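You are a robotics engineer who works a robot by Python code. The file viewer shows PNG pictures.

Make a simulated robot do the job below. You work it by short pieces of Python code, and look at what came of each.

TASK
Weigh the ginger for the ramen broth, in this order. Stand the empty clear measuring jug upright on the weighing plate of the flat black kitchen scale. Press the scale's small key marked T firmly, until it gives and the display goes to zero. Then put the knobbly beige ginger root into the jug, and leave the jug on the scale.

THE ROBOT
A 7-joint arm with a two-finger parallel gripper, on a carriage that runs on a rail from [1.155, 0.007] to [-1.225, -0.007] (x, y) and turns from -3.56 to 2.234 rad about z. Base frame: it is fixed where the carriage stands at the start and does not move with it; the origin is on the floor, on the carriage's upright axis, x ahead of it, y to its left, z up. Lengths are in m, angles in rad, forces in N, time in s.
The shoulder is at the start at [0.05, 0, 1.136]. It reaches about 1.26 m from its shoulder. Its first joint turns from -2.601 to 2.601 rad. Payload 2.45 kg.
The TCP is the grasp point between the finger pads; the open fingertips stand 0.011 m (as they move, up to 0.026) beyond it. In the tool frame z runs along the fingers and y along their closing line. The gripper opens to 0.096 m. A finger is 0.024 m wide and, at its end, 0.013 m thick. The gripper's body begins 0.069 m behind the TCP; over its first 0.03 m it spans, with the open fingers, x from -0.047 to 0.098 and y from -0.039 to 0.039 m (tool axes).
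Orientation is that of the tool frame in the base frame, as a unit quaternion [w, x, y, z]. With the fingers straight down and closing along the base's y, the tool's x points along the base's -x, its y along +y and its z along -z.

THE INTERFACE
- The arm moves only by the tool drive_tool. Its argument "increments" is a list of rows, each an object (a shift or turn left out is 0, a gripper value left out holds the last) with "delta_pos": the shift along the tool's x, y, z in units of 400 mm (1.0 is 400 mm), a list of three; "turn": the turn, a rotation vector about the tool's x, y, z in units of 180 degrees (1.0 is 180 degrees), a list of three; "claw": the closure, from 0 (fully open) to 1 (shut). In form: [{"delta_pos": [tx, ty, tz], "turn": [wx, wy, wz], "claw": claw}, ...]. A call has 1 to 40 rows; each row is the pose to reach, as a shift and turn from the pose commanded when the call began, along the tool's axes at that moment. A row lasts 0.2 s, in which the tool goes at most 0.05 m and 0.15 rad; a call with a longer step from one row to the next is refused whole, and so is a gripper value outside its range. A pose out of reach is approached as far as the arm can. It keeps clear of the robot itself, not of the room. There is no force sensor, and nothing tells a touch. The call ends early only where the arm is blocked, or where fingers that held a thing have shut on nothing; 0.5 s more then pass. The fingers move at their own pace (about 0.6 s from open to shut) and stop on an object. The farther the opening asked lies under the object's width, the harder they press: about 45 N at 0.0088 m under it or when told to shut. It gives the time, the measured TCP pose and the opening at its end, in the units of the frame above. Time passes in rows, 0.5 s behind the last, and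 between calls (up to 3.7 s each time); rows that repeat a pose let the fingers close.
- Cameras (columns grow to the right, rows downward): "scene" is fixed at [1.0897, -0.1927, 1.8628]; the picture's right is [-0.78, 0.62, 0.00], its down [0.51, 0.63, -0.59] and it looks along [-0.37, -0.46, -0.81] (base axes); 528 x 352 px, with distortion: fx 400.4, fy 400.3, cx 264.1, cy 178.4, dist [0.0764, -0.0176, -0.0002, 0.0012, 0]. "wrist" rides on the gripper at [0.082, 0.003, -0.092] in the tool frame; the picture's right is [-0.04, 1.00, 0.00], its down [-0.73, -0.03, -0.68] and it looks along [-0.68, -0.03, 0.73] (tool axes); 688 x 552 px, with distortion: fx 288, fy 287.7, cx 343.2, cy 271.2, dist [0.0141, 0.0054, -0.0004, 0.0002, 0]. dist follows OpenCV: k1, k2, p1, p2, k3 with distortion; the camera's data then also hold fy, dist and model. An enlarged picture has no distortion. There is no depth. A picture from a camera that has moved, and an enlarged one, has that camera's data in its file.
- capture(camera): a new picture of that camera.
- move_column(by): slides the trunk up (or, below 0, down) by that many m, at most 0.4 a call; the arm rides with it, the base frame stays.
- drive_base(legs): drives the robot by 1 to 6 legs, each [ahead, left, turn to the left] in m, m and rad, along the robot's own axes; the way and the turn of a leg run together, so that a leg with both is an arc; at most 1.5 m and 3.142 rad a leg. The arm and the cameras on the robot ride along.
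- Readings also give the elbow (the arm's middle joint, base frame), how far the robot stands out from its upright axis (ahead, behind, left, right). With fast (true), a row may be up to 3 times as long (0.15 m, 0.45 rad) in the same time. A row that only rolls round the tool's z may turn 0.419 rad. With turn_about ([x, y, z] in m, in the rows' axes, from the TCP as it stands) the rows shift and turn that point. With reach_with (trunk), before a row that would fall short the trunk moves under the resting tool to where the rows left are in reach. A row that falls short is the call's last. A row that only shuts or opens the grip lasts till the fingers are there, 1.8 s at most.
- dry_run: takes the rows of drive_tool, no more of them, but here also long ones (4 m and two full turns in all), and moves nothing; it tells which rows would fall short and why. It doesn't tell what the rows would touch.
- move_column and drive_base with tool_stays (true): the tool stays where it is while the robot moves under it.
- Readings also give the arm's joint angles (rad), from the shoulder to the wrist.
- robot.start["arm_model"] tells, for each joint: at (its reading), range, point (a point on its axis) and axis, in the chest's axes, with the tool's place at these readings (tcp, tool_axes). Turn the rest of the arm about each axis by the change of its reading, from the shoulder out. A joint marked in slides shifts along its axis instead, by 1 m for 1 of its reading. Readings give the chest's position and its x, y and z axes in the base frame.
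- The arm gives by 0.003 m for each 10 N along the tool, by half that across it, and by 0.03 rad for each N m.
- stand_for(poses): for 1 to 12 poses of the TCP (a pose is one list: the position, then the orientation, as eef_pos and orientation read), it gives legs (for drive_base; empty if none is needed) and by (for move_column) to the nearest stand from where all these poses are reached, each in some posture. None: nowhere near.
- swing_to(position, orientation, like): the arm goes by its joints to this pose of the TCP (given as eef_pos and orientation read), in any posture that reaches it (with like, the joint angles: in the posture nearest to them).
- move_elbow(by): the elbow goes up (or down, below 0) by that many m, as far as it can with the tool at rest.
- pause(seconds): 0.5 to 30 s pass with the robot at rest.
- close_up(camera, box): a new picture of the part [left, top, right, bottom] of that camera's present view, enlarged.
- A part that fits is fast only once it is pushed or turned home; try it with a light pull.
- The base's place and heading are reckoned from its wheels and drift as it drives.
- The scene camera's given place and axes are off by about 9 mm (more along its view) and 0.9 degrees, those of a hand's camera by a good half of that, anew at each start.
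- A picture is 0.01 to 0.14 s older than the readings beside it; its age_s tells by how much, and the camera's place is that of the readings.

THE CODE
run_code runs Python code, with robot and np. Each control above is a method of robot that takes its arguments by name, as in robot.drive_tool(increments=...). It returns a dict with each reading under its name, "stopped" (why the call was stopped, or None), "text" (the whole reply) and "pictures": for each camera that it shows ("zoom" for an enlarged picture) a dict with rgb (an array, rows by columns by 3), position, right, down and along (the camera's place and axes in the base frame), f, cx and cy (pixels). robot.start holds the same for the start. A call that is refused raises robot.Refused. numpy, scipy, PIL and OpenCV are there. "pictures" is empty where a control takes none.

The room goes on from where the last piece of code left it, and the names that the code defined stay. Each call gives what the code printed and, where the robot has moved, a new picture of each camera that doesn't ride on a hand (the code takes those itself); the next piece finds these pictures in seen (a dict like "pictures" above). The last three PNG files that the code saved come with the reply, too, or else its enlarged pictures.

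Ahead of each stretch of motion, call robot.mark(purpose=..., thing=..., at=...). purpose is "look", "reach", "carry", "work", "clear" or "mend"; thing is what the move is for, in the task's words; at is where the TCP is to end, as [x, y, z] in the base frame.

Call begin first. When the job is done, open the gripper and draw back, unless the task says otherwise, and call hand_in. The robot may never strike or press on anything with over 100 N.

Request:
begin()

```text
The code runs in /workdir/runs/start0.
t: 0.0
eef_pos: [0.5943, -0.2857, 1.0009]
orientation: [0.0, 0.001, 1.0, 0.0]
gripper_width: 0.096
joint angles: [0.483, 1.702, 0.08, 0.08, 0.0, -1.702, -0.483]
elbow: [0.5044, -0.2398, 1.2056]
trunk travel left (down, up): [-0.641, 0.069]
robot x, y, heading: [-0.0028, -0.0017, -0.005]
stands out: [1.365, 1.436, 0.271, 0.356]
chest position: [-0.0012, -0.0008, 1.1367]
chest axes: [[1.0, 0.0, 0.0], [0.0, 1.0, 0.0], [0.0, 0.0, 1.0]]
at 0 s; pictures: scene
```

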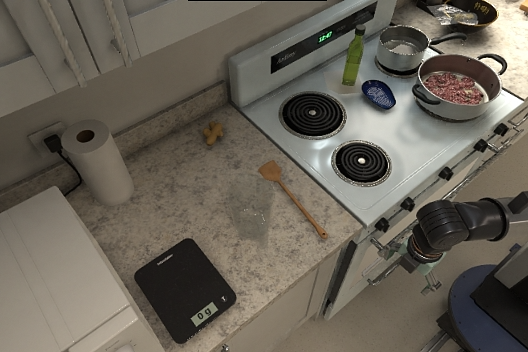

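```python
from PIL import Image
s=robot.start
for k,v in s.items():
    if k not in('pictures',): print(k,':',v)
for k,v in s['pictures'].items(): print(k,{a:b for a,b in v.items() if a!='rgb'})
r=robot.close_up(camera='scene',box=[190,150,310,260]); z1=r['pictures']['zoom'];print({a:b for a,b in z1.items() if a!='rgb'}, z1['rgb'].shape)
r=robot.close_up(camera='scene',box=[120,225,250,352]); z2=r['pictures']['zoom']
r=robot.close_up(camera='scene',box=[170,100,258,160]); z3=r['pictures']['zoom']
```

```text
stopped : None
text : t: 0.0
eef_pos: [0.5943, -0.2857, 1.0009]
orientation: [0.0, 0.001, 1.0, 0.0]
gripper_width: 0.096
joint angles: [0.483, 1.702, 0.08, 0.08, 0.0, -1.702, -0.483]
elbow: [0.5044, -0.2398, 1.2056]
trunk travel left (down, up): [-0.641, 0.069]
robot x, y, heading: [-0.0028, -0.0017, -0.005]
stands out: [1.365, 1.436, 0.271, 0.356]
chest position: [-0.0012, -0.0008, 1.1367]
chest axes: [[1.0, 0.0, 0.0], [0.0, 1.0, 0.0], [0.0, 0.0, 1.0]]
t : 0.0
eef_pos : [0.5943, -0.2857, 1.0009]
orientation : [0.0, 0.001, 1.0, 0.0]
gripper_width : 0.096
joint angles : [0.483, 1.702, 0.08, 0.08, 0.0, -1.702, -0.483]
elbow : [0.5044, -0.2398, 1.2056]
trunk travel left (down, up) : [-0.641, 0.069]
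robot x, y, heading : [-0.0028, -0.0017, -0.005]
stands out : [1.365, 1.436, 0.271, 0.356]
chest position : [-0.0012, -0.0008, 1.1367]
chest axes : [[1.0, 0.0, 0.0], [0.0, 1.0, 0.0], [0.0, 0.0, 1.0]]
arm_model : {'at': [0.48398, 1.701, 0.08011, 0.08011, -0.00017, -1.701, -0.48398], 'range': [[-2.56563, 2.56563], [0.66323, 2.40855], [0.0, 0.29671], [0.0, 0.29671], [-2.86234, 2.86234], [-2.00713, 2.00713], [-3.00197, 3.00197]], 'point': [[0.05, 0.0, -0.13], [0.05, 0.0, 0.0], [0.4187, -0.1938, 0.0545], [0.5065, -0.24, 0.0675], [0.5065, -0.24, 0.0675], [0.5942, -0.2861, 0.0805], [0.5942, -0.2861, 0.0155]], 'axis': [[0.0, 0.0, -1.0], [-0.4653, -0.8852, 0.0], [0.8777, -0.4614, 0.1298], [0.8777, -0.4614, 0.1298], [0.8777, -0.4614, 0.1298], [-0.4653, -0.8851, 0.0001], [-0.0001, -0.0001, -1.0]], 'slides': [False, False, True, True, False, False, False], 'tcp': [0.5942, -0.2861, -0.1361], 'tool_axes': [[-1.0, -0.0001, 0.0001], [-0.0001, 1.0, -0.0001], [-0.0001, -0.0001, -1.0]]}
scene {'position': array([ 1.0897, -0.1927,  1.8628]), 'right': array([-0.7808,  0.6248,  0.    ]), 'down': array([ 0.5056,  0.6319, -0.5874]), 'along': array([-0.367 , -0.4586, -0.8093]), 'f': 400.4, 'cx': 264.1, 'cy': 178.4, 'fy': 400.3, 'dist': array([ 0.0764, -0.0176, -0.0002,  0.0012,  0.    ]), 'model': 'radial', 'age_s': 0.038}
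wrist {'position': array([ 0.5135, -0.2829,  1.0906]), 'right': array([ 0.0402,  0.9992, -0.002 ]), 'down': array([ 0.7344, -0.0282,  0.6781]), 'along': array([ 0.6775, -0.0287, -0.735 ]), 'f': 288.0, 'cx': 343.2, 'cy': 271.2, 'fy': 287.7, 'dist': array([ 0.0141,  0.0054, -0.0004,  0.0002,  0.    ]), 'model': 'radial', 'age_s': 0.018}
{'position': array([ 1.0897, -0.1927,  1.8628]), 'right': array([-0.7808,  0.6248,  0.    ]), 'down': array([ 0.5056,  0.6319, -0.5874]), 'along': array([-0.367 , -0.4586, -0.8093]), 'f': 1291.2, 'cx': 309.2, 'cy': 91.5, 'age_s': 0.038} (354, 528, 3)
at 0 s; pictures: 002_zoom.png, 003_zoom.png, 004_zoom.png
```

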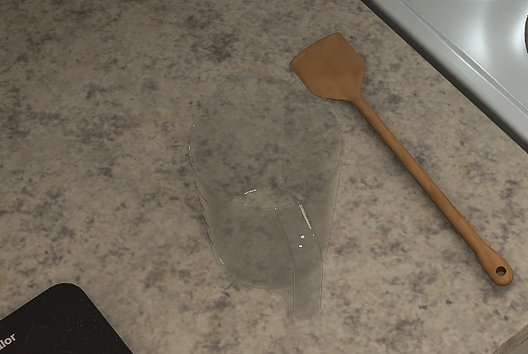

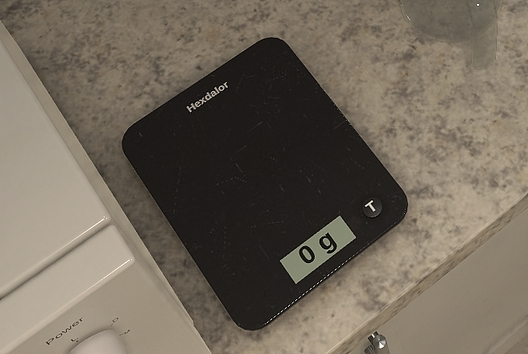

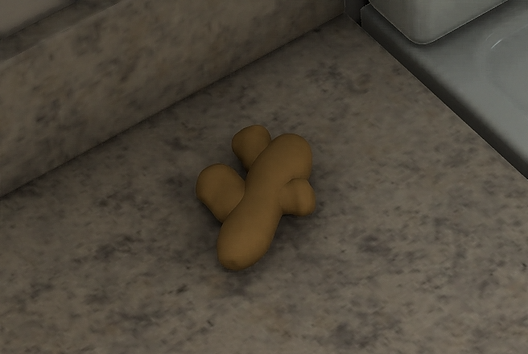

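```python
import cv2
from scipy.spatial.transform import Rotation as R
def save(p,name,sc=1):
    im=Image.fromarray(p['rgb'] if isinstance(p,dict) else p)
    if sc!=1: im=im.resize((int(im.width*sc),int(im.height*sc)),Image.LANCZOS)
    im.save(name)
def ray(p,u,v):
    K=np.array([[p['f'],0,p['cx']],[0,p.get('fy',p['f']),p['cy']],[0,0,1.]])
    d=np.array(p.get('dist',np.zeros(5)),float)
    x,y=cv2.undistortPoints(np.array([[[u,v]]],float),K,d)[0,0]
    w=x*np.array(p['right'])+y*np.array(p['down'])+np.array(p['along'])
    return np.array(p['position'],float),w/np.linalg.norm(w)
def onz(p,u,v,z):
    o,d=ray(p,u,v); return o+d*(z-o[2])/d[2]
def proj(p,P):
    P=np.atleast_2d(np.array(P,float))-np.array(p['position'])
    c=np.stack([P@np.array(p['right']),P@np.array(p['down']),P@np.array(p['along'])],1)
    K=np.array([[p['f'],0,p['cx']],[0,p.get('fy',p['f']),p['cy']],[0,0,1.]])
    d=np.array(p.get('dist',np.zeros(5)),float)
    return cv2.projectPoints(c,np.zeros(3),np.zeros(3),K,d)[0][:,0]
def tri(rays):
    A=np.zeros((3,3));b=np.zeros(3)
    for o,d in rays:
        M=np.eye(3)-np.outer(d,d);A+=M;b+=M@o
    P=np.linalg.solve(A,b)
    return P,[np.linalg.norm(np.cross(P-o,d)) for o,d in rays]
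S0=s['pictures']['scene'];W0=s['pictures']['wrist']
save(S0,'s.png',2.5);save(W0,'w.png',1.5)
for z in (0.85,0.9,0.92):
    print(z,[ (n,onz(S0,*uv,z).round(3)) for n,uv in dict(jug=(252,226),ginger=(212,133),scale=(185,288),edge1=(355,230),edge2=(210,345),stove=(232,106)).items()])
```

```text
0.85 [('jug', array([ 0.763, -0.656,  0.85 ])), ('ginger', array([ 0.65 , -1.026,  0.85 ])), ('scale', array([ 1.01 , -0.621,  0.85 ])), ('edge1', array([ 0.542, -0.464,  0.85 ])), ('edge2', array([ 1.037, -0.465,  0.85 ])), ('stove', array([ 0.52 , -1.089,  0.85 ]))]
0.9 [('jug', array([ 0.779, -0.633,  0.9  ])), ('ginger', array([ 0.671, -0.985,  0.9  ])), ('scale', array([ 1.014, -0.6  ,  0.9  ])), ('edge1', array([ 0.569, -0.45 ,  0.9  ])), ('edge2', array([ 1.039, -0.452,  0.9  ])), ('stove', array([ 0.548, -1.045,  0.9  ]))]
0.92 [('jug', array([ 0.786, -0.624,  0.92 ])), ('ginger', array([ 0.68 , -0.969,  0.92 ])), ('scale', array([ 1.015, -0.591,  0.92 ])), ('edge1', array([ 0.58 , -0.445,  0.92 ])), ('edge2', array([ 1.04 , -0.446,  0.92 ])), ('stove', array([ 0.559, -1.027,  0.92 ]))]
at 0 s; pictures: s.png, w.png
```

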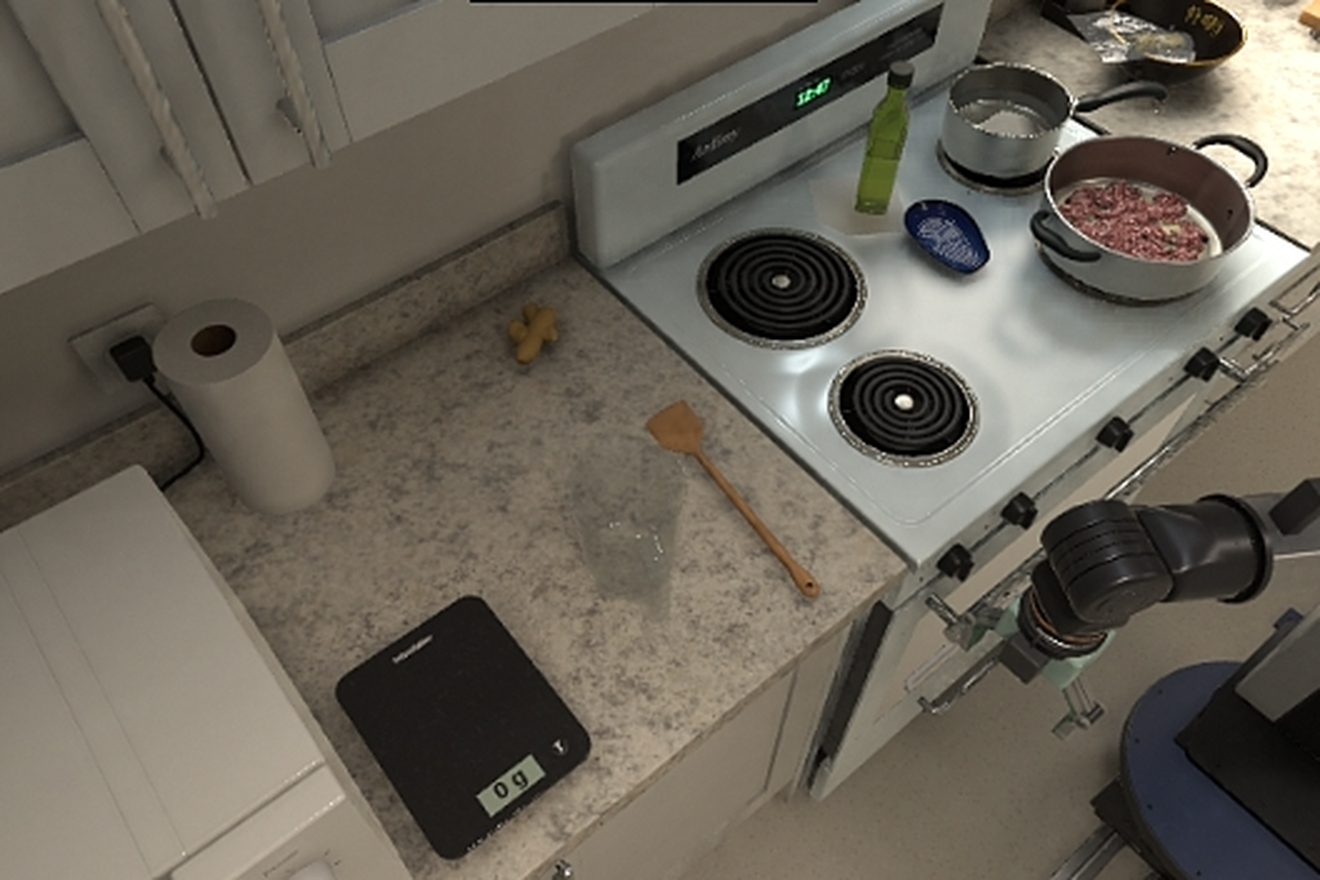

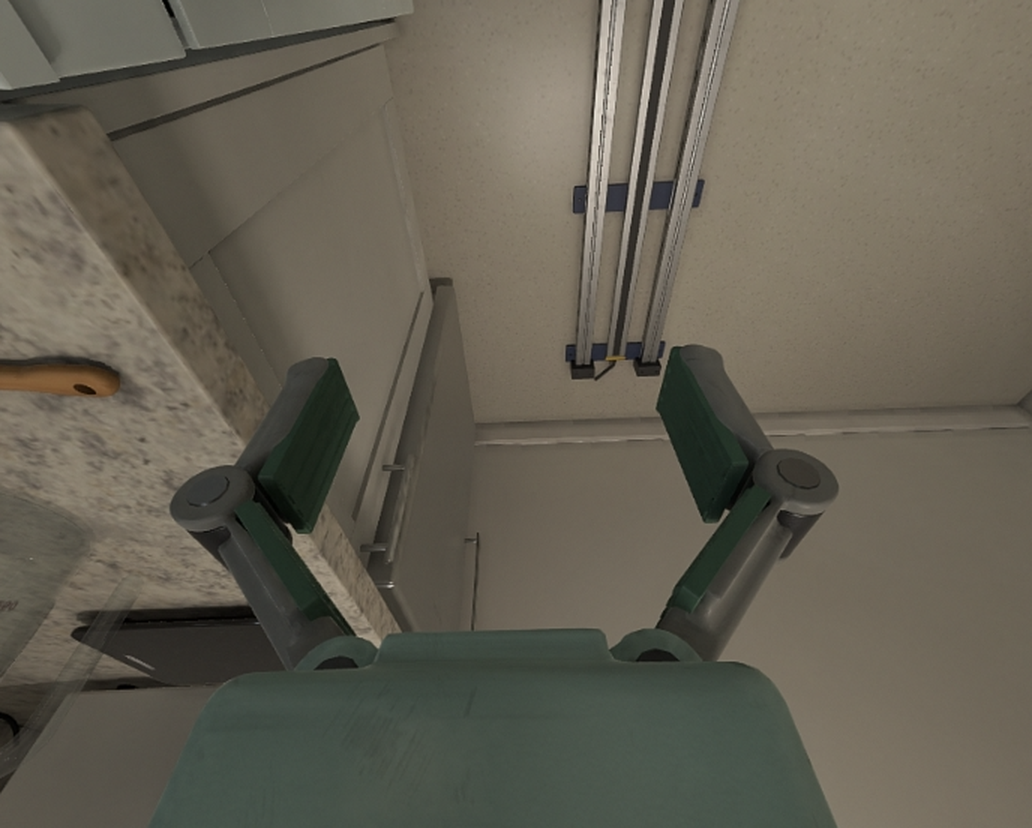

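```python
print(tri([ray(W0,57.2,259.2),ray(z1,501,271)]))
wz=robot.close_up(camera='wrist',box=[0,300,220,552])['pictures']['zoom']
jz=robot.close_up(camera='scene',box=[205,165,300,255])['pictures']['zoom']
def enh(p,lo=1,hi=99.5):
    a=p['rgb'].astype(float); l,h=np.percentile(a,lo),np.percentile(a,hi)
    return np.clip((a-l)/(h-l)*255,0,255).astype(np.uint8)
save(enh(wz),'a.png',1.6);save(enh(jz),'b.png',2.5)
for p in (wz,jz):print({a:b for a,b in p.items() if a!='rgb'},p['rgb'].shape)
```

```text
(array([ 0.6484843 , -0.49243064,  0.92361977]), [np.float64(0.008055953970166153), np.float64(0.00805595397016613)])
{'position': array([ 0.5135, -0.2829,  1.0906]), 'right': array([ 0.0402,  0.9992, -0.002 ]), 'down': array([ 0.7344, -0.0282,  0.6781]), 'along': array([ 0.6775, -0.0287, -0.735 ]), 'f': 638.2, 'cx': 770.8, 'cy': -62.5, 'age_s': 0.018} (548, 688, 3)
{'position': array([ 1.0897, -0.1927,  1.8628]), 'right': array([-0.7808,  0.6248,  0.    ]), 'down': array([ 0.5056,  0.6319, -0.5874]), 'along': array([-0.367 , -0.4586, -0.8093]), 'f': 1577.9, 'cx': 309.7, 'cy': 52.7, 'age_s': 0.038} (354, 528, 3)
at 0 s; pictures: a.png, b.png
```

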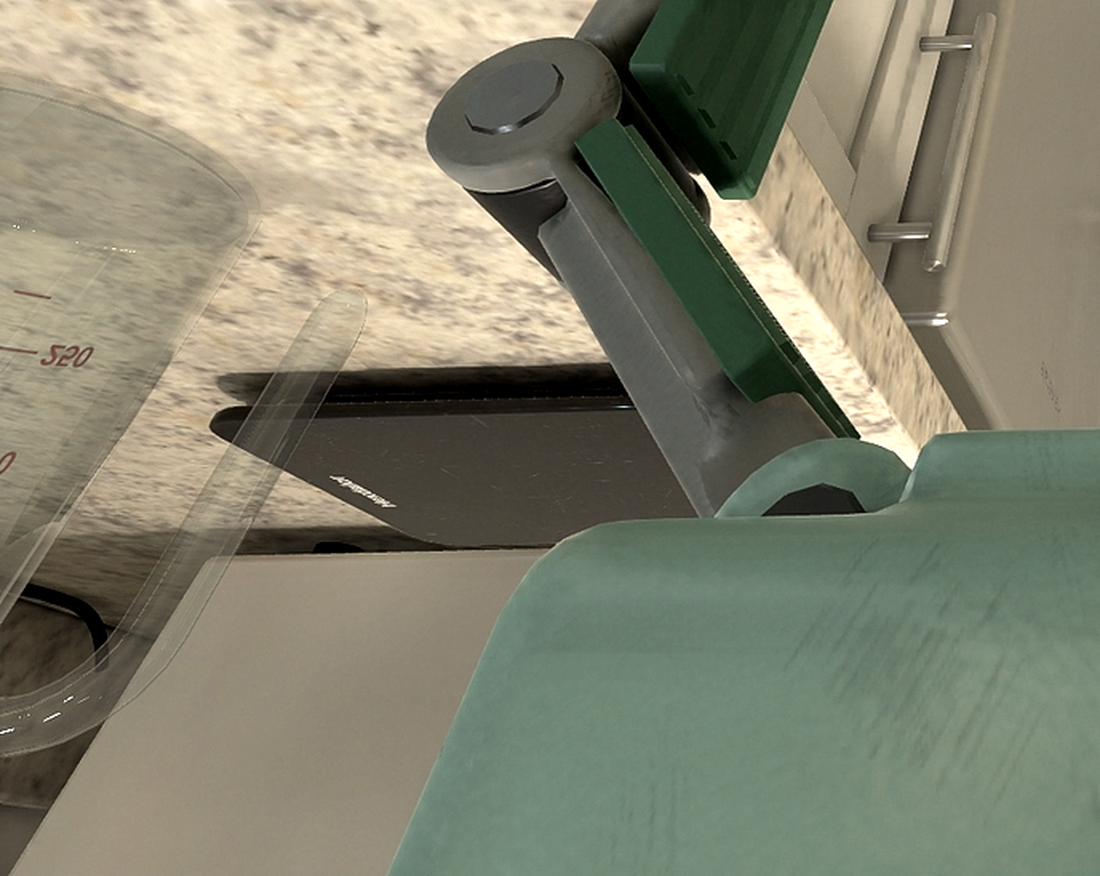

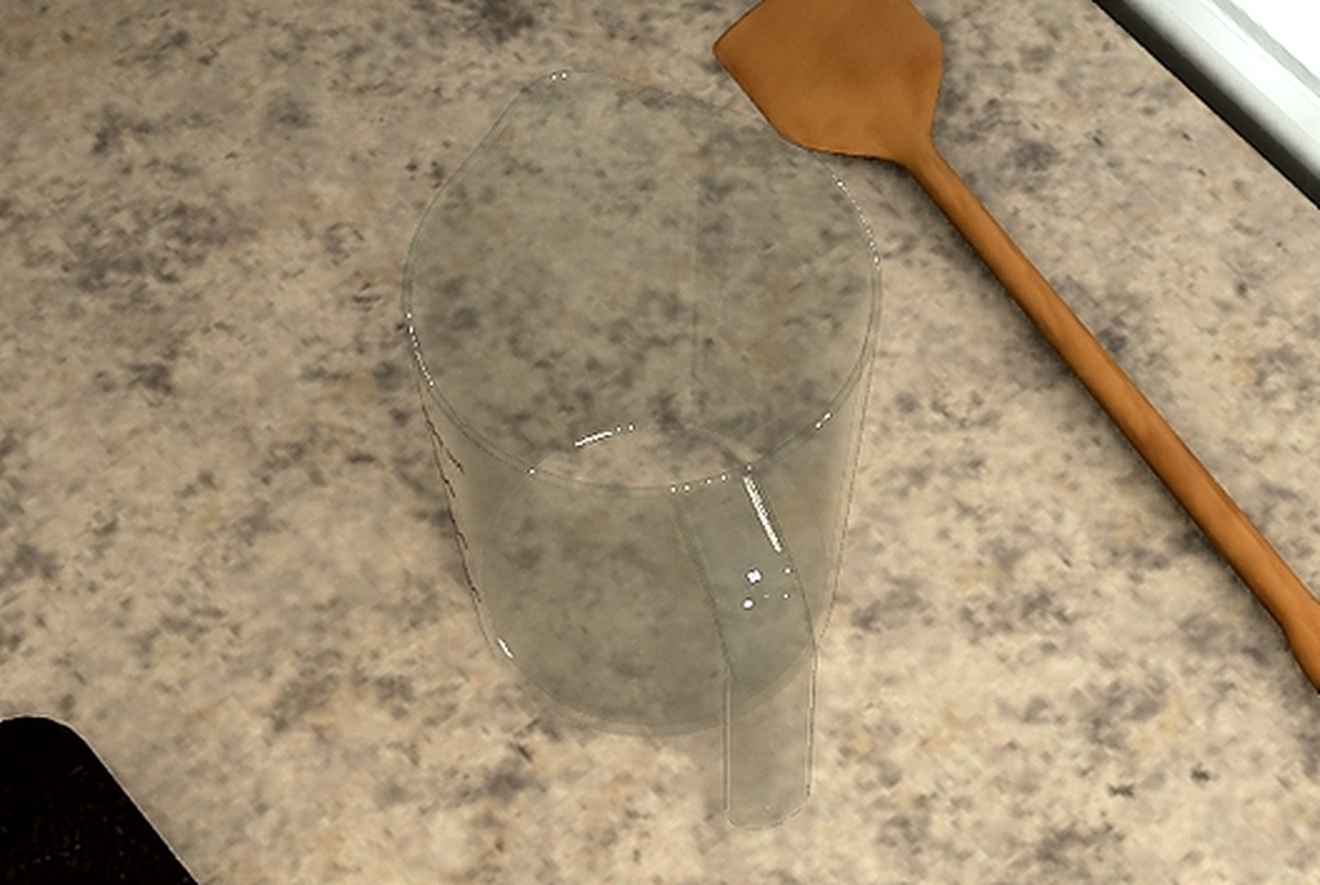

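```python
from scipy.optimize import least_squares
print('logo',tri([ray(wz,362/1.6,492/1.6),ray(z2,208,97)]))
print('handle tip',tri([ray(wz,345/1.6,292/1.6),ray(jz,768/2.5,822/2.5)]))
zc=0.915
def circ(P):
    A=np.c_[2*P[:,:2],np.ones(len(P))];x=np.linalg.lstsq(A,(P[:,:2]**2).sum(1),rcond=None)[0]
    return x[:2],np.sqrt(x[2]+x[:2]@x[:2])
bot=[(490,640),(530,695),(590,727),(660,736),(720,725),(790,680),(822,625)]
top=[(402,290),(410,240),(440,185),(415,360),(470,437),(531,473),(620,492),(700,487),(790,448),(850,385),(882,290),(868,220),(838,175),(720,108)]
cb,rb=circ(np.array([onz(jz,u/2.5,v/2.5,zc) for u,v in bot]));print(cb,rb)
for h in (0.12,0.13,0.14,0.15,0.16):
    print(h,circ(np.array([onz(jz,u/2.5,v/2.5,zc+h) for u,v in top])),onz(jz,560/2.5,72/2.5,zc+h).round(3),onz(jz,712/2.5,490/2.5,zc+h).round(3))
for n,uv in dict(T=(372,207),logo=(208,97),disp=(318,250),c1=(277,30),c2=(116,139),c3=(250,338),c4=(414,208)).items(): print(n,onz(z2,*uv,zc+0.02).round(3))
for n,uv in dict(near=(232,264),far=(297,138),k1=(210,175),k2=(246,130),k3=(310,205),w1=(222,230),w2=(272,245)).items(): print(n,onz(z3,*uv,zc+0.012).round(3))
gz=robot.close_up(camera='scene',box=[355,190,475,305])['pictures']['zoom']
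tcp=np.array(s['eef_pos'])
im=enh(gz);im=cv2.resize(im,None,fx=2.5,fy=2.5,interpolation=cv2.INTER_CUBIC)
for P in ([0,0,0],[0,.048,-.011],[0,-.048,-.011],[0,0,.2166],[0,0,0.069]):
    u,v=proj(gz,tcp+P)[0]*2.5;cv2.circle(im,(int(u),int(v)),4,(255,0,0),-1)
save(im,'a.png')
```

```text
logo (array([ 1.01045506, -0.68931391,  0.92989547]), [np.float64(0.009311517949376083), np.float64(0.009311517949375979)])
handle tip (array([ 0.80288548, -0.55477864,  0.94073536]), [np.float64(0.010146105372433607), np.float64(0.010146105372433732)])
[ 0.78026102 -0.63201314] 0.048231017665599375
0.12 (array([ 0.77065088, -0.64505588]), np.float64(0.06039809951085331)) [ 0.746 -0.712  1.035] [ 0.793 -0.587  1.035]
0.13 (array([ 0.77450506, -0.63959132]), np.float64(0.05966847762741586)) [ 0.75  -0.706  1.045] [ 0.797 -0.582  1.045]
0.14 (array([ 0.77835925, -0.63412677]), np.float64(0.058938855743979085)) [ 0.754 -0.699  1.055] [ 0.801 -0.578  1.055]
0.15 (array([ 0.78221343, -0.62866221]), np.float64(0.058209233860539174)) [ 0.759 -0.693  1.065] [ 0.804 -0.573  1.065]
0.16 (array([ 0.78606761, -0.62319766]), np.float64(0.05747961197710568)) [ 0.763 -0.687  1.075] [ 0.808 -0.568  1.075]
T [ 0.96  -0.506  0.935]
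logo [ 1.016 -0.678  0.935]
disp [ 1.015 -0.505  0.935]
c1 [ 0.932 -0.696  0.935]
c2 [ 1.098 -0.693  0.935]
c3 [ 1.094 -0.481  0.935]
c4 [ 0.933 -0.484  0.935]
near [ 0.718 -0.929  0.927]
far [ 0.641 -0.982  0.927]
k1 [ 0.692 -0.988  0.927]
k2 [ 0.659 -1.004  0.927]
k3 [ 0.663 -0.937  0.927]
w1 [ 0.709 -0.952  0.927]
w2 [ 0.695 -0.927  0.927]
at 0 s; pictures: a.png
```

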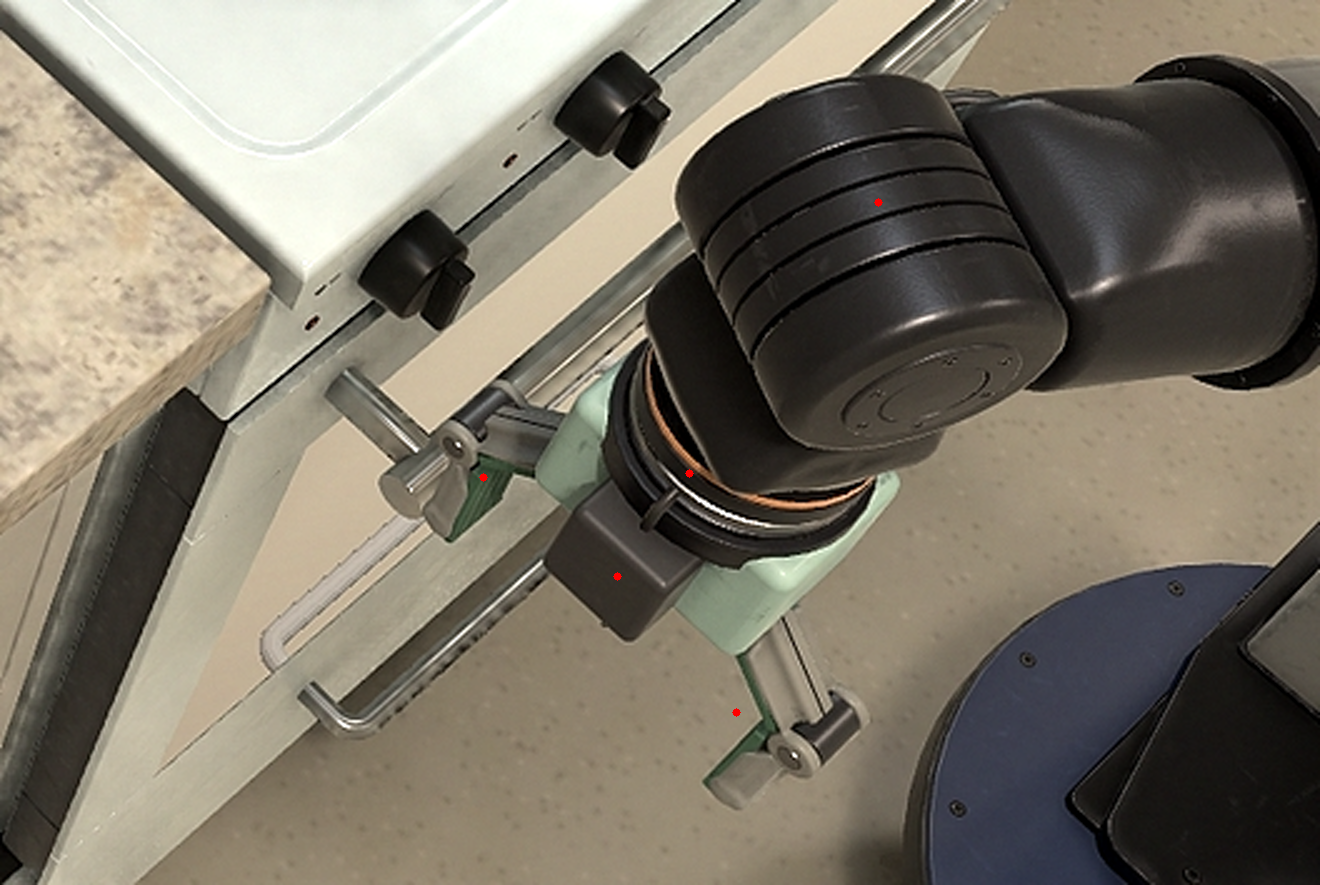

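```python
def adj(p,x):
    q=dict(p);Rm=R.from_rotvec(x[:3]).as_matrix()
    for k in('right','down','along'):q[k]=Rm@np.array(p[k])
    q['position']=np.array(p['position'])+x[3:6];return q
pairs=[((W0,57.2,259.2),(z1,501,271)),((wz,362/1.6,492/1.6),(z2,208,97)),((wz,345/1.6,292/1.6),(jz,768/2.5,822/2.5))]
def res(x):
    o=list(x[:3]/0.009)+list(x[3:6]/0.007)
    for a,b in pairs:
        o1,d1=ray(*a);o2,d2=ray(adj(b[0],x),*b[1:]);n=np.cross(d1,d2);n/=np.linalg.norm(n)
        o.append((o1-o2)@n/0.005)
    g=adj(gz,x)
    o+=list((proj(g,tcp+[0,-.048,-.011])[0]-np.array([476,520])/2.5)/3)+list((proj(g,tcp+[0,.048,-.011])[0]-np.array([727,765])/2.5)/3)
    return o
f=least_squares(res,np.zeros(6));xs=f.x;print(xs.round(4),np.round(f.fun,1))
for a,b in pairs: print(tri([ray(*a),ray(adj(b[0],xs),*b[1:])]))
zc=0.915;J=adj(jz,xs);Z2=adj(z2,xs);Z3=adj(z3,xs);S=adj(S0,xs)
print(circ(np.array([onz(J,u/2.5,v/2.5,zc) for u,v in bot])))
for h in (0.14,0.15): print(h,circ(np.array([onz(J,u/2.5,v/2.5,zc+h) for u,v in top])),onz(J,560/2.5,72/2.5,zc+h).round(3),onz(J,712/2.5,490/2.5,zc+h).round(3))
for n,uv in dict(T=(372,207),logo=(208,97),disp=(318,250),c1=(277,30),c2=(116,139),c3=(250,338),c4=(414,208)).items(): print(n,onz(Z2,*uv,zc+0.02).round(3))
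for z in (1.15,1.2,1.25): print('mw',z,[onz(S,u/2.5,v/2.5,z).round(3) for u,v in[(138,465),(325,762),(345,795)]])
for z in (1.35,1.4,1.45): print('cab',z,[onz(S,u/2.5,v/2.5,z).round(3) for u,v in[(0,293),(250,185),(650,12),(205,215),(320,165)]])
print('wall',[onz(S,u/2.5,v/2.5,zc).round(3) for u,v in[(320,392),(565,262)]])
print('mw bottom edge wrist',[onz(wz,u/1.6,v/1.6,z).round(3) for u,v,z in[(215,557,.925),(550,549,.925)]])
mz=robot.close_up(camera='scene',box=[0,170,250,352])['pictures']['zoom'];save(enh(mz),'a.png',2)
```

```text
[-0.0076  0.0066 -0.0038 -0.0041 -0.0031  0.0032] [-0.8  0.7 -0.4 -0.6 -0.4  0.5 -0.  -0.4 -0.9 -0.2  0.7  0.3 -0.4]
(array([ 0.64221441, -0.4948943 ,  0.92971534]), [np.float64(4.19866538416723e-05), np.float64(4.198665384177713e-05)])
(array([ 1.00253631, -0.69238082,  0.93469339]), [np.float64(0.0010047869968606178), np.float64(0.0010047869968605432)])
(array([ 0.79563867, -0.55752268,  0.94584072]), [np.float64(0.002203166751748262), np.float64(0.0022031667517482968)])
(array([ 0.76558265, -0.64481308]), np.float64(0.04857034965463286))
0.14 (array([ 0.76388167, -0.64680089]), np.float64(0.05972069763520461)) [ 0.739 -0.713  1.055] [ 0.787 -0.59   1.055]
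0.15 (array([ 0.76784867, -0.64123951]), np.float64(0.05898431302096617)) [ 0.743 -0.707  1.065] [ 0.79  -0.585  1.065]
T [ 0.947 -0.518  0.935]
logo [ 1.003 -0.691  0.935]
disp [ 1.003 -0.517  0.935]
c1 [ 0.919 -0.71   0.935]
c2 [ 1.086 -0.707  0.935]
c3 [ 1.083 -0.493  0.935]
c4 [ 0.921 -0.495  0.935]
mw 1.15 [array([ 1.116, -0.876,  1.15 ]), array([ 1.115, -0.54 ,  1.15 ]), array([ 1.115, -0.511,  1.15 ])]
mw 1.2 [array([ 1.114, -0.828,  1.2  ]), array([ 1.113, -0.516,  1.2  ]), array([ 1.113, -0.489,  1.2  ])]
mw 1.25 [array([ 1.112, -0.781,  1.25 ]), array([ 1.111, -0.492,  1.25 ]), array([ 1.111, -0.467,  1.25 ])]
cab 1.35 [array([ 1.122, -0.888,  1.35 ]), array([ 0.936, -0.892,  1.35 ]), array([ 0.538, -0.889,  1.35 ]), array([ 0.977, -0.88 ,  1.35 ]), array([ 0.882, -0.881,  1.35 ])]
cab 1.4 [array([ 1.119, -0.821,  1.4  ]), array([ 0.95 , -0.824,  1.4  ]), array([ 0.592, -0.822,  1.4  ]), array([ 0.988, -0.813,  1.4  ]), array([ 0.901, -0.814,  1.4  ])]
cab 1.45 [array([ 1.115, -0.754,  1.45 ]), array([ 0.965, -0.757,  1.45 ]), array([ 0.645, -0.755,  1.45 ]), array([ 0.998, -0.747,  1.45 ]), array([ 0.921, -0.748,  1.45 ])]
wall [array([ 0.915, -1.069,  0.915]), array([ 0.548, -1.069,  0.915])]
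mw bottom edge wrist [array([ 1.133, -0.865,  0.925]), array([ 1.125, -0.674,  0.925])]
at 0 s; pictures: a.png
```

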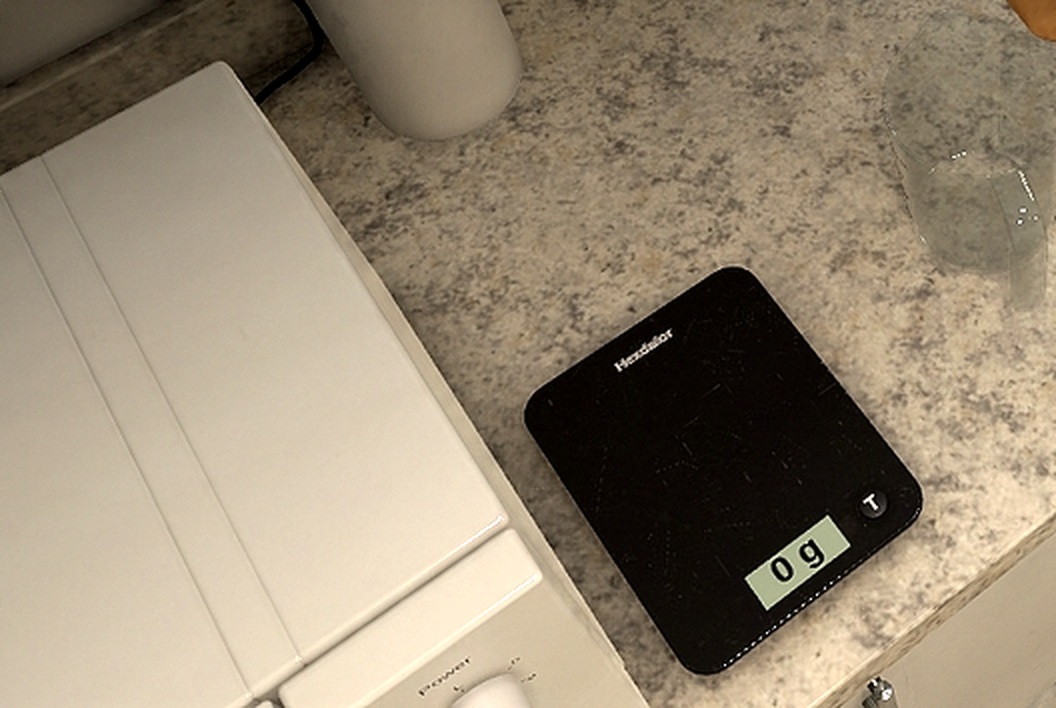

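```python
def Rq(q): return R.from_quat([q[1],q[2],q[3],q[0]])
def qR(r): x,y,z,w=r.as_quat(); return [w,x,y,z]
def ori(az,tilt):
    # fingers lean toward azimuth az by tilt from straight down; camera side (tool x) toward az / up
    a,t=np.radians(az),np.radians(tilt);h=np.array([np.cos(a),np.sin(a),0]);u=np.array([0,0,1.])
    z=np.sin(t)*h-np.cos(t)*u;x=np.cos(t)*h+np.sin(t)*u
    return R.from_matrix(np.c_[x,np.cross(z,x),z])
def pose(r): return np.array(r['eef_pos']),Rq(r['orientation'])
def rows_for(cur,poses):
    p0,r0=cur;out=[]
    for p,r,c in poses:
        d=dict(delta_pos=(r0.inv().apply(p-p0)/0.4).tolist(),turn=((r0.inv()*r).as_rotvec()/np.pi).tolist())
        if c is not None:d['claw']=float(c)
        out.append(d)
    return out
def show(r):
    print({k:r.get(k) for k in('stopped','t','eef_pos','orientation','gripper_width','joint angles','robot x, y, heading','chest position')})
P=[[0.797,-0.563,1.03]+qR(ori(248.7,45)),[1.025,-0.535,1.05]+qR(ori(252,45)),[0.947,-0.518,0.945]+qR(ori(214,0)),[0.69,-0.95,0.93]+qR(ori(214,45)),[1.0,-0.62,1.02]+qR(ori(214,0)),[1.0,-0.62,1.19]+qR(ori(214,0))]
print(robot.stand_for(poses=P))
robot.mark(purpose='reach',thing='clear measuring jug',at=[0.797,-0.563,1.03])
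r=robot.drive_base(legs=[[0.32,0,0]]);show(r);last=r
W1=robot.capture(camera='wrist')['pictures']['wrist'];save(W1,'w.png',1.5)
```

```text
{'stopped': None, 'text': 'legs: [[0.5195, 0.0029, 0.0]]\nby: 0.0', 'legs': [[0.5195, 0.0029, 0.0]], 'by': 0.0, 'pictures': {}}
{'stopped': None, 't': 2.3, 'eef_pos': [0.9148, -0.2845, 1.0002], 'orientation': [0.0, 0.002, 1.0, 0.0], 'gripper_width': 0.096, 'joint angles': [0.483, 1.702, 0.08, 0.08, 0.0, -1.702, -0.483], 'robot x, y, heading': [0.3202, 0.0035, -0.006], 'chest position': [0.3205, 0.0015, 1.1357]}
at 2 s; pictures: scene, w.png
```

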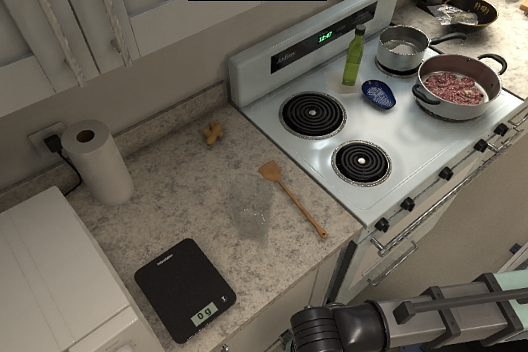

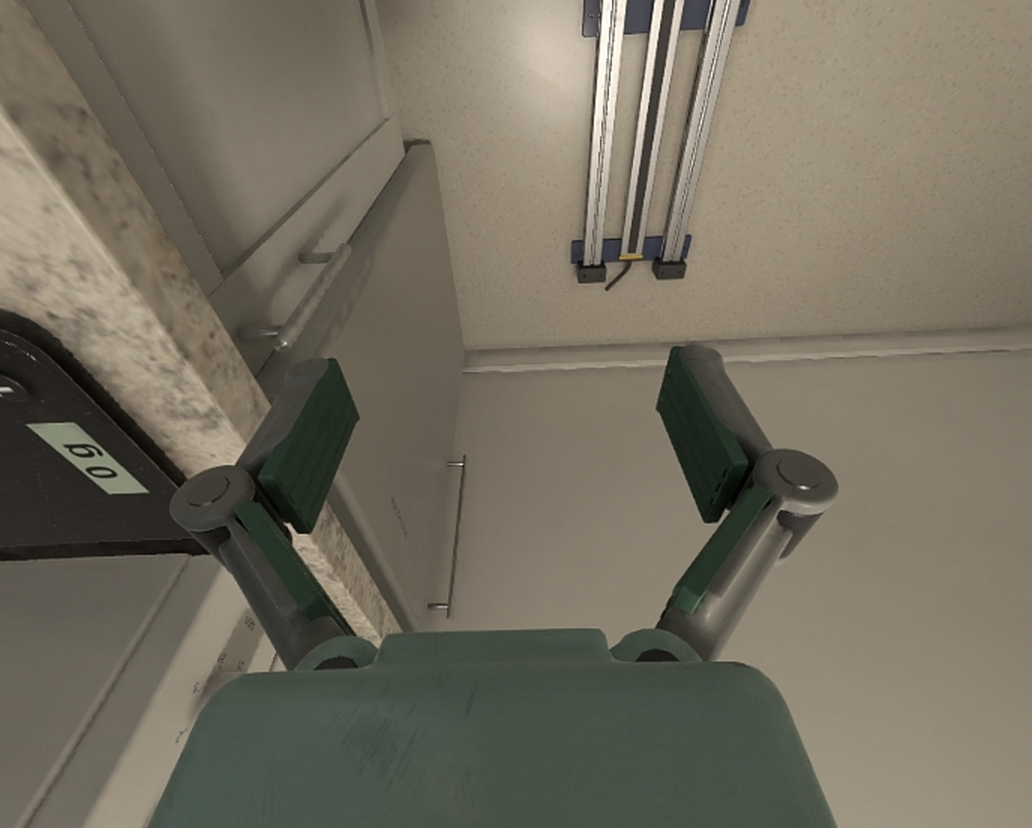

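```python
cur=pose(last)
W1z=robot.close_up(camera='wrist',box=[0,190,170,340])['pictures']['zoom']
plan=[([0.818,-0.51,1.087],ori(248.7,45)),([0.797,-0.563,1.03],ori(248.7,45)),([1.025,-0.535,1.05],ori(252,45)),([0.947,-0.48,1.05],ori(214,10)),([0.947,-0.518,0.945],ori(214,0)),([0.85,-0.6,1.05],ori(214,20)),([0.69,-0.95,0.93],ori(214,45)),([0.8,-0.7,1.15],ori(214,20)),([1.0,-0.62,1.19],ori(214,0)),([1.0,-0.62,1.02],ori(214,0))]
print(robot.dry_run(increments=rows_for(cur,[(np.array(p),r,None) for p,r in plan]))['text'])
for p in P: print(robot.stand_for(poses=[p])['text'])
```

```text
every row is in reach
legs: []
by: 0.0
legs: []
by: 0.0
legs: []
by: 0.0
legs: [[0.2931, 0.002, 0.0]]
by: 0.0
legs: [[0.0702, 0.0005, 0.0]]
by: 0.0
legs: [[0.1526, 0.0011, 0.0]]
by: 0.0
at 2 s; pictures: scene, 013_zoom.png
```

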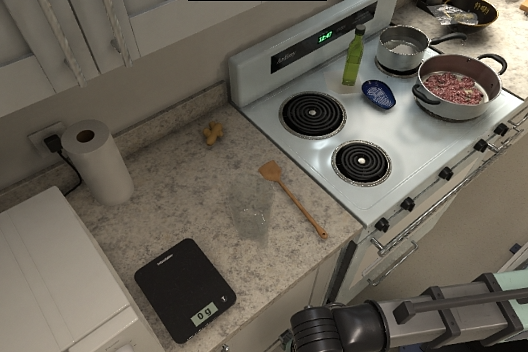

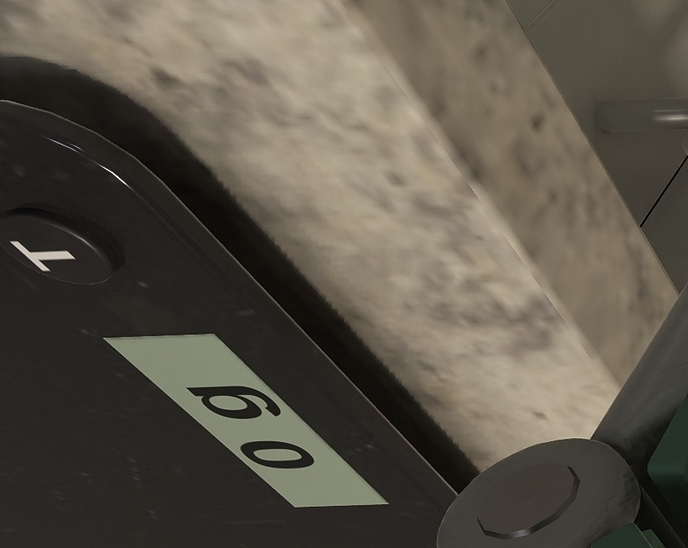

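```python
from scipy.spatial.transform import Slerp
from scipy.ndimage import gaussian_filter1d
def path(cur,wps,v=0.04,w=0.12,blend=0.02,claw0=None):
    # wps: (pos, rot, claw); corner-rounded, eased path as list of row poses
    ps=[cur[0]]+[np.array(a[0],float) for a in wps];rs=[cur[1]]+[a[1] for a in wps]
    cs=[claw0]
    for a in wps: cs.append(a[2] if a[2] is not None else cs[-1])
    L=[max(np.linalg.norm(ps[i+1]-ps[i])/v,(rs[i].inv()*rs[i+1]).magnitude()/w,1e-3) for i in range(len(wps))]
    T=np.r_[0,np.cumsum(L)];tt=np.linspace(0,T[-1],1001)
    Pp=np.stack([np.interp(tt,T,np.array(ps)[:,k]) for k in range(3)],1)
    if len(wps)>1 and blend>0:
        ext=np.r_[2*Pp[0]-Pp[:0:-1],Pp,2*Pp[-1]-Pp[-2::-1]]
        Pp=gaussian_filter1d(ext,blend/v/T[-1]*1000,axis=0)[1000:2001]
    n=int(np.ceil(T[-1]+1.6)) if T[-1]>1 else (2 if T[-1]>0.3 else 1)
    sp=np.minimum(1,np.minimum(np.arange(1,n+1),np.arange(n,0,-1))/2.5);ts=np.minimum(np.cumsum(sp)/sp.sum()*T[-1],T[-1])
    sl=Slerp(T,R.concatenate(rs))
    return [(np.array([np.interp(t,tt,Pp[:,k]) for k in range(3)]),sl(t),float(np.interp(t,T,cs))) for t in ts]
claw=0.0
def run(poses,**k):
    global cur,claw,last
    r=robot.drive_tool(increments=rows_for(cur,poses),**k);last=r;show(r)
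    p,q=pose(r)
    print('err',(p-poses[-1][0]).round(4),np.round((poses[-1][1].inv()*q).as_rotvec(),4))
    if r['stopped']: cur=(p,q);print(r['text'])
    else: cur=(poses[-1][0],poses[-1][1])
    if poses[-1][2] is not None: claw=poses[-1][2]
    return r
def go(wps,**k): return run(path(cur,wps,claw0=claw,**k))
def cl(wd): return 1-wd/0.096
def wrist(): return robot.capture(camera='wrist')['pictures']['wrist']
def zoom(cam,box): return robot.close_up(camera=cam,box=[int(b) for b in box])['pictures']['zoom']
robot.mark(purpose='reach',thing='clear measuring jug',at=[0.797,-0.563,1.03])
r=go([([0.820,-0.505,1.092],ori(248.7,45),cl(0.065))])
W2=wrist();save(enh(W2),'w.png',1.8);R2=r
```

```text
{'stopped': None, 't': 5.6, 'eef_pos': [0.8216, -0.5063, 1.093], 'orientation': [-0.317, -0.521, 0.763, -0.215], 'gripper_width': 0.0649, 'joint angles': [0.623, 1.744, 0.087, 0.087, -0.757, -1.52, -1.873], 'robot x, y, heading': [0.3216, 0.0002, 0.005], 'chest position': [0.321, 0.0016, 1.1357]}
err [ 0.0016 -0.0013  0.001 ] [-0.0028  0.0006 -0.0003]
at 6 s; pictures: scene, w.png
```

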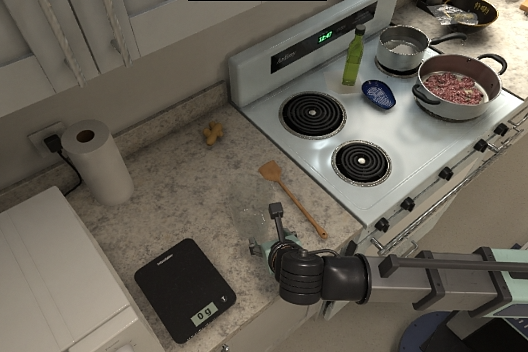

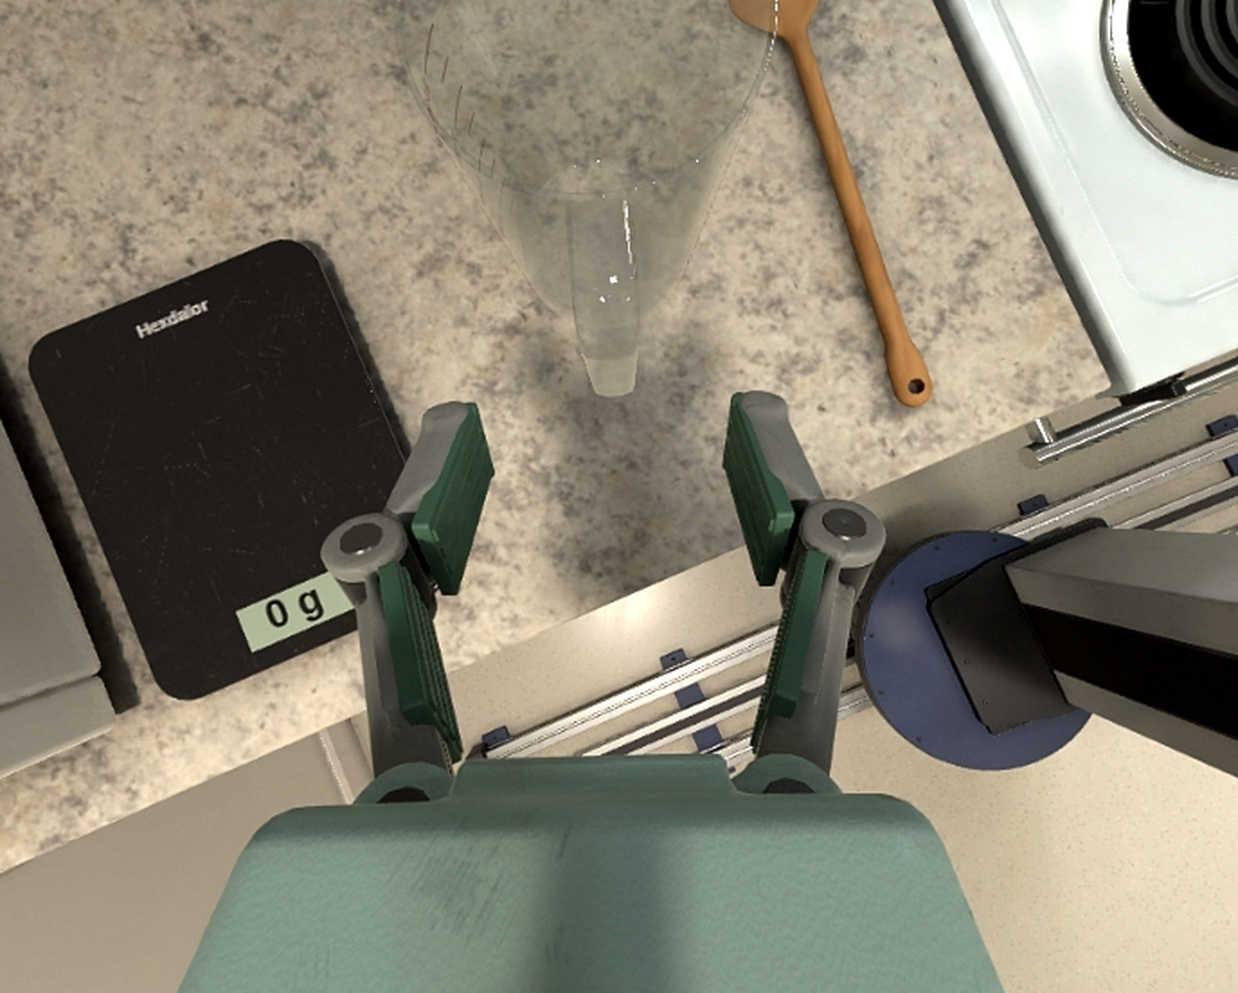

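```python
W2a=zoom('wrist',[200,0,480,230]);W2b=zoom('wrist',[0,110,260,400]);W2c=zoom('wrist',[160,190,510,460])
def rect(p,z,x0=0.5,x1=1.15,y0=-1.1,y1=-0.42,res=0.0007):
    xs_,ys_=np.arange(x0,x1,res),np.arange(y0,y1,res);X,Y=np.meshgrid(xs_,ys_)
    Pw=np.c_[X.ravel(),Y.ravel(),np.full(X.size,z)]
    Q=Pw-p['position'];c=np.stack([Q@p['right'],Q@p['down'],Q@p['along']],1);ok=c[:,2]>0.02
    x,y=c[:,0]/c[:,2],c[:,1]/c[:,2];k=p.get('dist',np.zeros(5));r2=x*x+y*y;g=1+k[0]*r2+k[1]*r2*r2
    u=p['f']*(x*g+2*k[2]*x*y+k[3]*(r2+2*x*x))+p['cx'];v=p.get('fy',p['f'])*(y*g+k[2]*(r2+2*y*y)+2*k[3]*x*y)+p['cy']
    u[~ok]=-5;u=u.reshape(X.shape).astype('f4');v=v.reshape(X.shape).astype('f4')
    gr=cv2.cvtColor(p['rgb'],cv2.COLOR_RGB2GRAY).astype('f4');H,W=gr.shape
    return cv2.remap(gr,u,v,cv2.INTER_LINEAR),u,v,(u>1)&(v>1)&(u<W-2)&(v<H-2)
def match(pa,pb,z,h=22,sr=22,th=0.8):
    A,ua,va,ma=rect(pa,z);B,ub,vb,mb=rect(pb,z);out=[]
    Af=cv2.GaussianBlur(A,(0,0),1.5)-cv2.GaussianBlur(A,(0,0),10);Bf=cv2.GaussianBlur(B,(0,0),1.5)-cv2.GaussianBlur(B,(0,0),10)
    for i in range(h+sr,A.shape[0]-h-sr,30):
        for j in range(h+sr,A.shape[1]-h-sr,30):
            X,Y=0.5+j*.0007,-1.1+i*.0007
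            if not(0.58<X<1.1 and -1.05<Y<-0.48):continue
            if 0.89<X and -0.75<Y:continue
            if not(ma[i-h:i+h+1,j-h:j+h+1].all() and mb[i-h:i+h+1,j-h:j+h+1].all()):continue
            c=cv2.matchTemplate(Bf[i-h-sr:i+h+sr+1,j-h-sr:j+h+sr+1],Af[i-h:i+h+1,j-h:j+h+1],cv2.TM_CCOEFF_NORMED)
            _,m,_,(b,a)=cv2.minMaxLoc(c)
            if m>th and 0<a<2*sr and 0<b<2*sr: out.append(((ua[i,j],va[i,j]),(ub[i+a-sr,j+b-sr],vb[i+a-sr,j+b-sr])))
    return np.array(out,float)
def rays(p,uv):
    K=np.array([[p['f'],0,p['cx']],[0,p.get('fy',p['f']),p['cy']],[0,0,1.]])
    xy=cv2.undistortPoints(np.array(uv,float).reshape(-1,1,2),K,np.array(p.get('dist',np.zeros(5)),float))[:,0]
    return xy[:,:1]*p['right']+xy[:,1:]*p['down']+p['along']
def onzs(p,uv,z):
    d=rays(p,uv);return p['position']+d*((z-p['position'][2])/d[:,2:])
# tag pictures with their view
views={'0':pose(s),'1':(np.array([0.9148,-0.2845,1.0002]),Rq([0,0.002,1,0])),'2':pose(R2)}
for p in(W0,wz):p['view']='0'
for p in(W1,W1z):p['view']='1'
for p in(W2,W2a,W2b,W2c):p['view']='2'
def cal(p,x=None):
    x=X if x is None else x
    if 'view' not in p:return adj(p,x[:6])
    Rt=views[p['view']][1];i=list(views).index(p['view']);e=x[14+6*i:20+6*i] if len(x)>=20+6*i else np.zeros(6)
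    return adj(p,np.r_[Rt.apply(x[6:9])+e[:3],Rt.apply(x[9:12])+e[3:]])
X=np.r_[xs,np.zeros(6),0.915,0.935,np.zeros(18)]
M=[]
for a,b in[(mz,W2),(z1,W2),(z2,W2b),(W0,W2),(z1,W0)]:
    m=match(cal(a),cal(b),0.915);print(len(m))
    if len(m):M.append((a,b,m))
save(enh(W2a),'a.png',1.6);save(enh(W2b),'b.png',1.6);save(enh(W2c),'c.png',1.6)
```

```text
110
126
33
22
28
at 6 s; pictures: a.png, b.png, c.png
```

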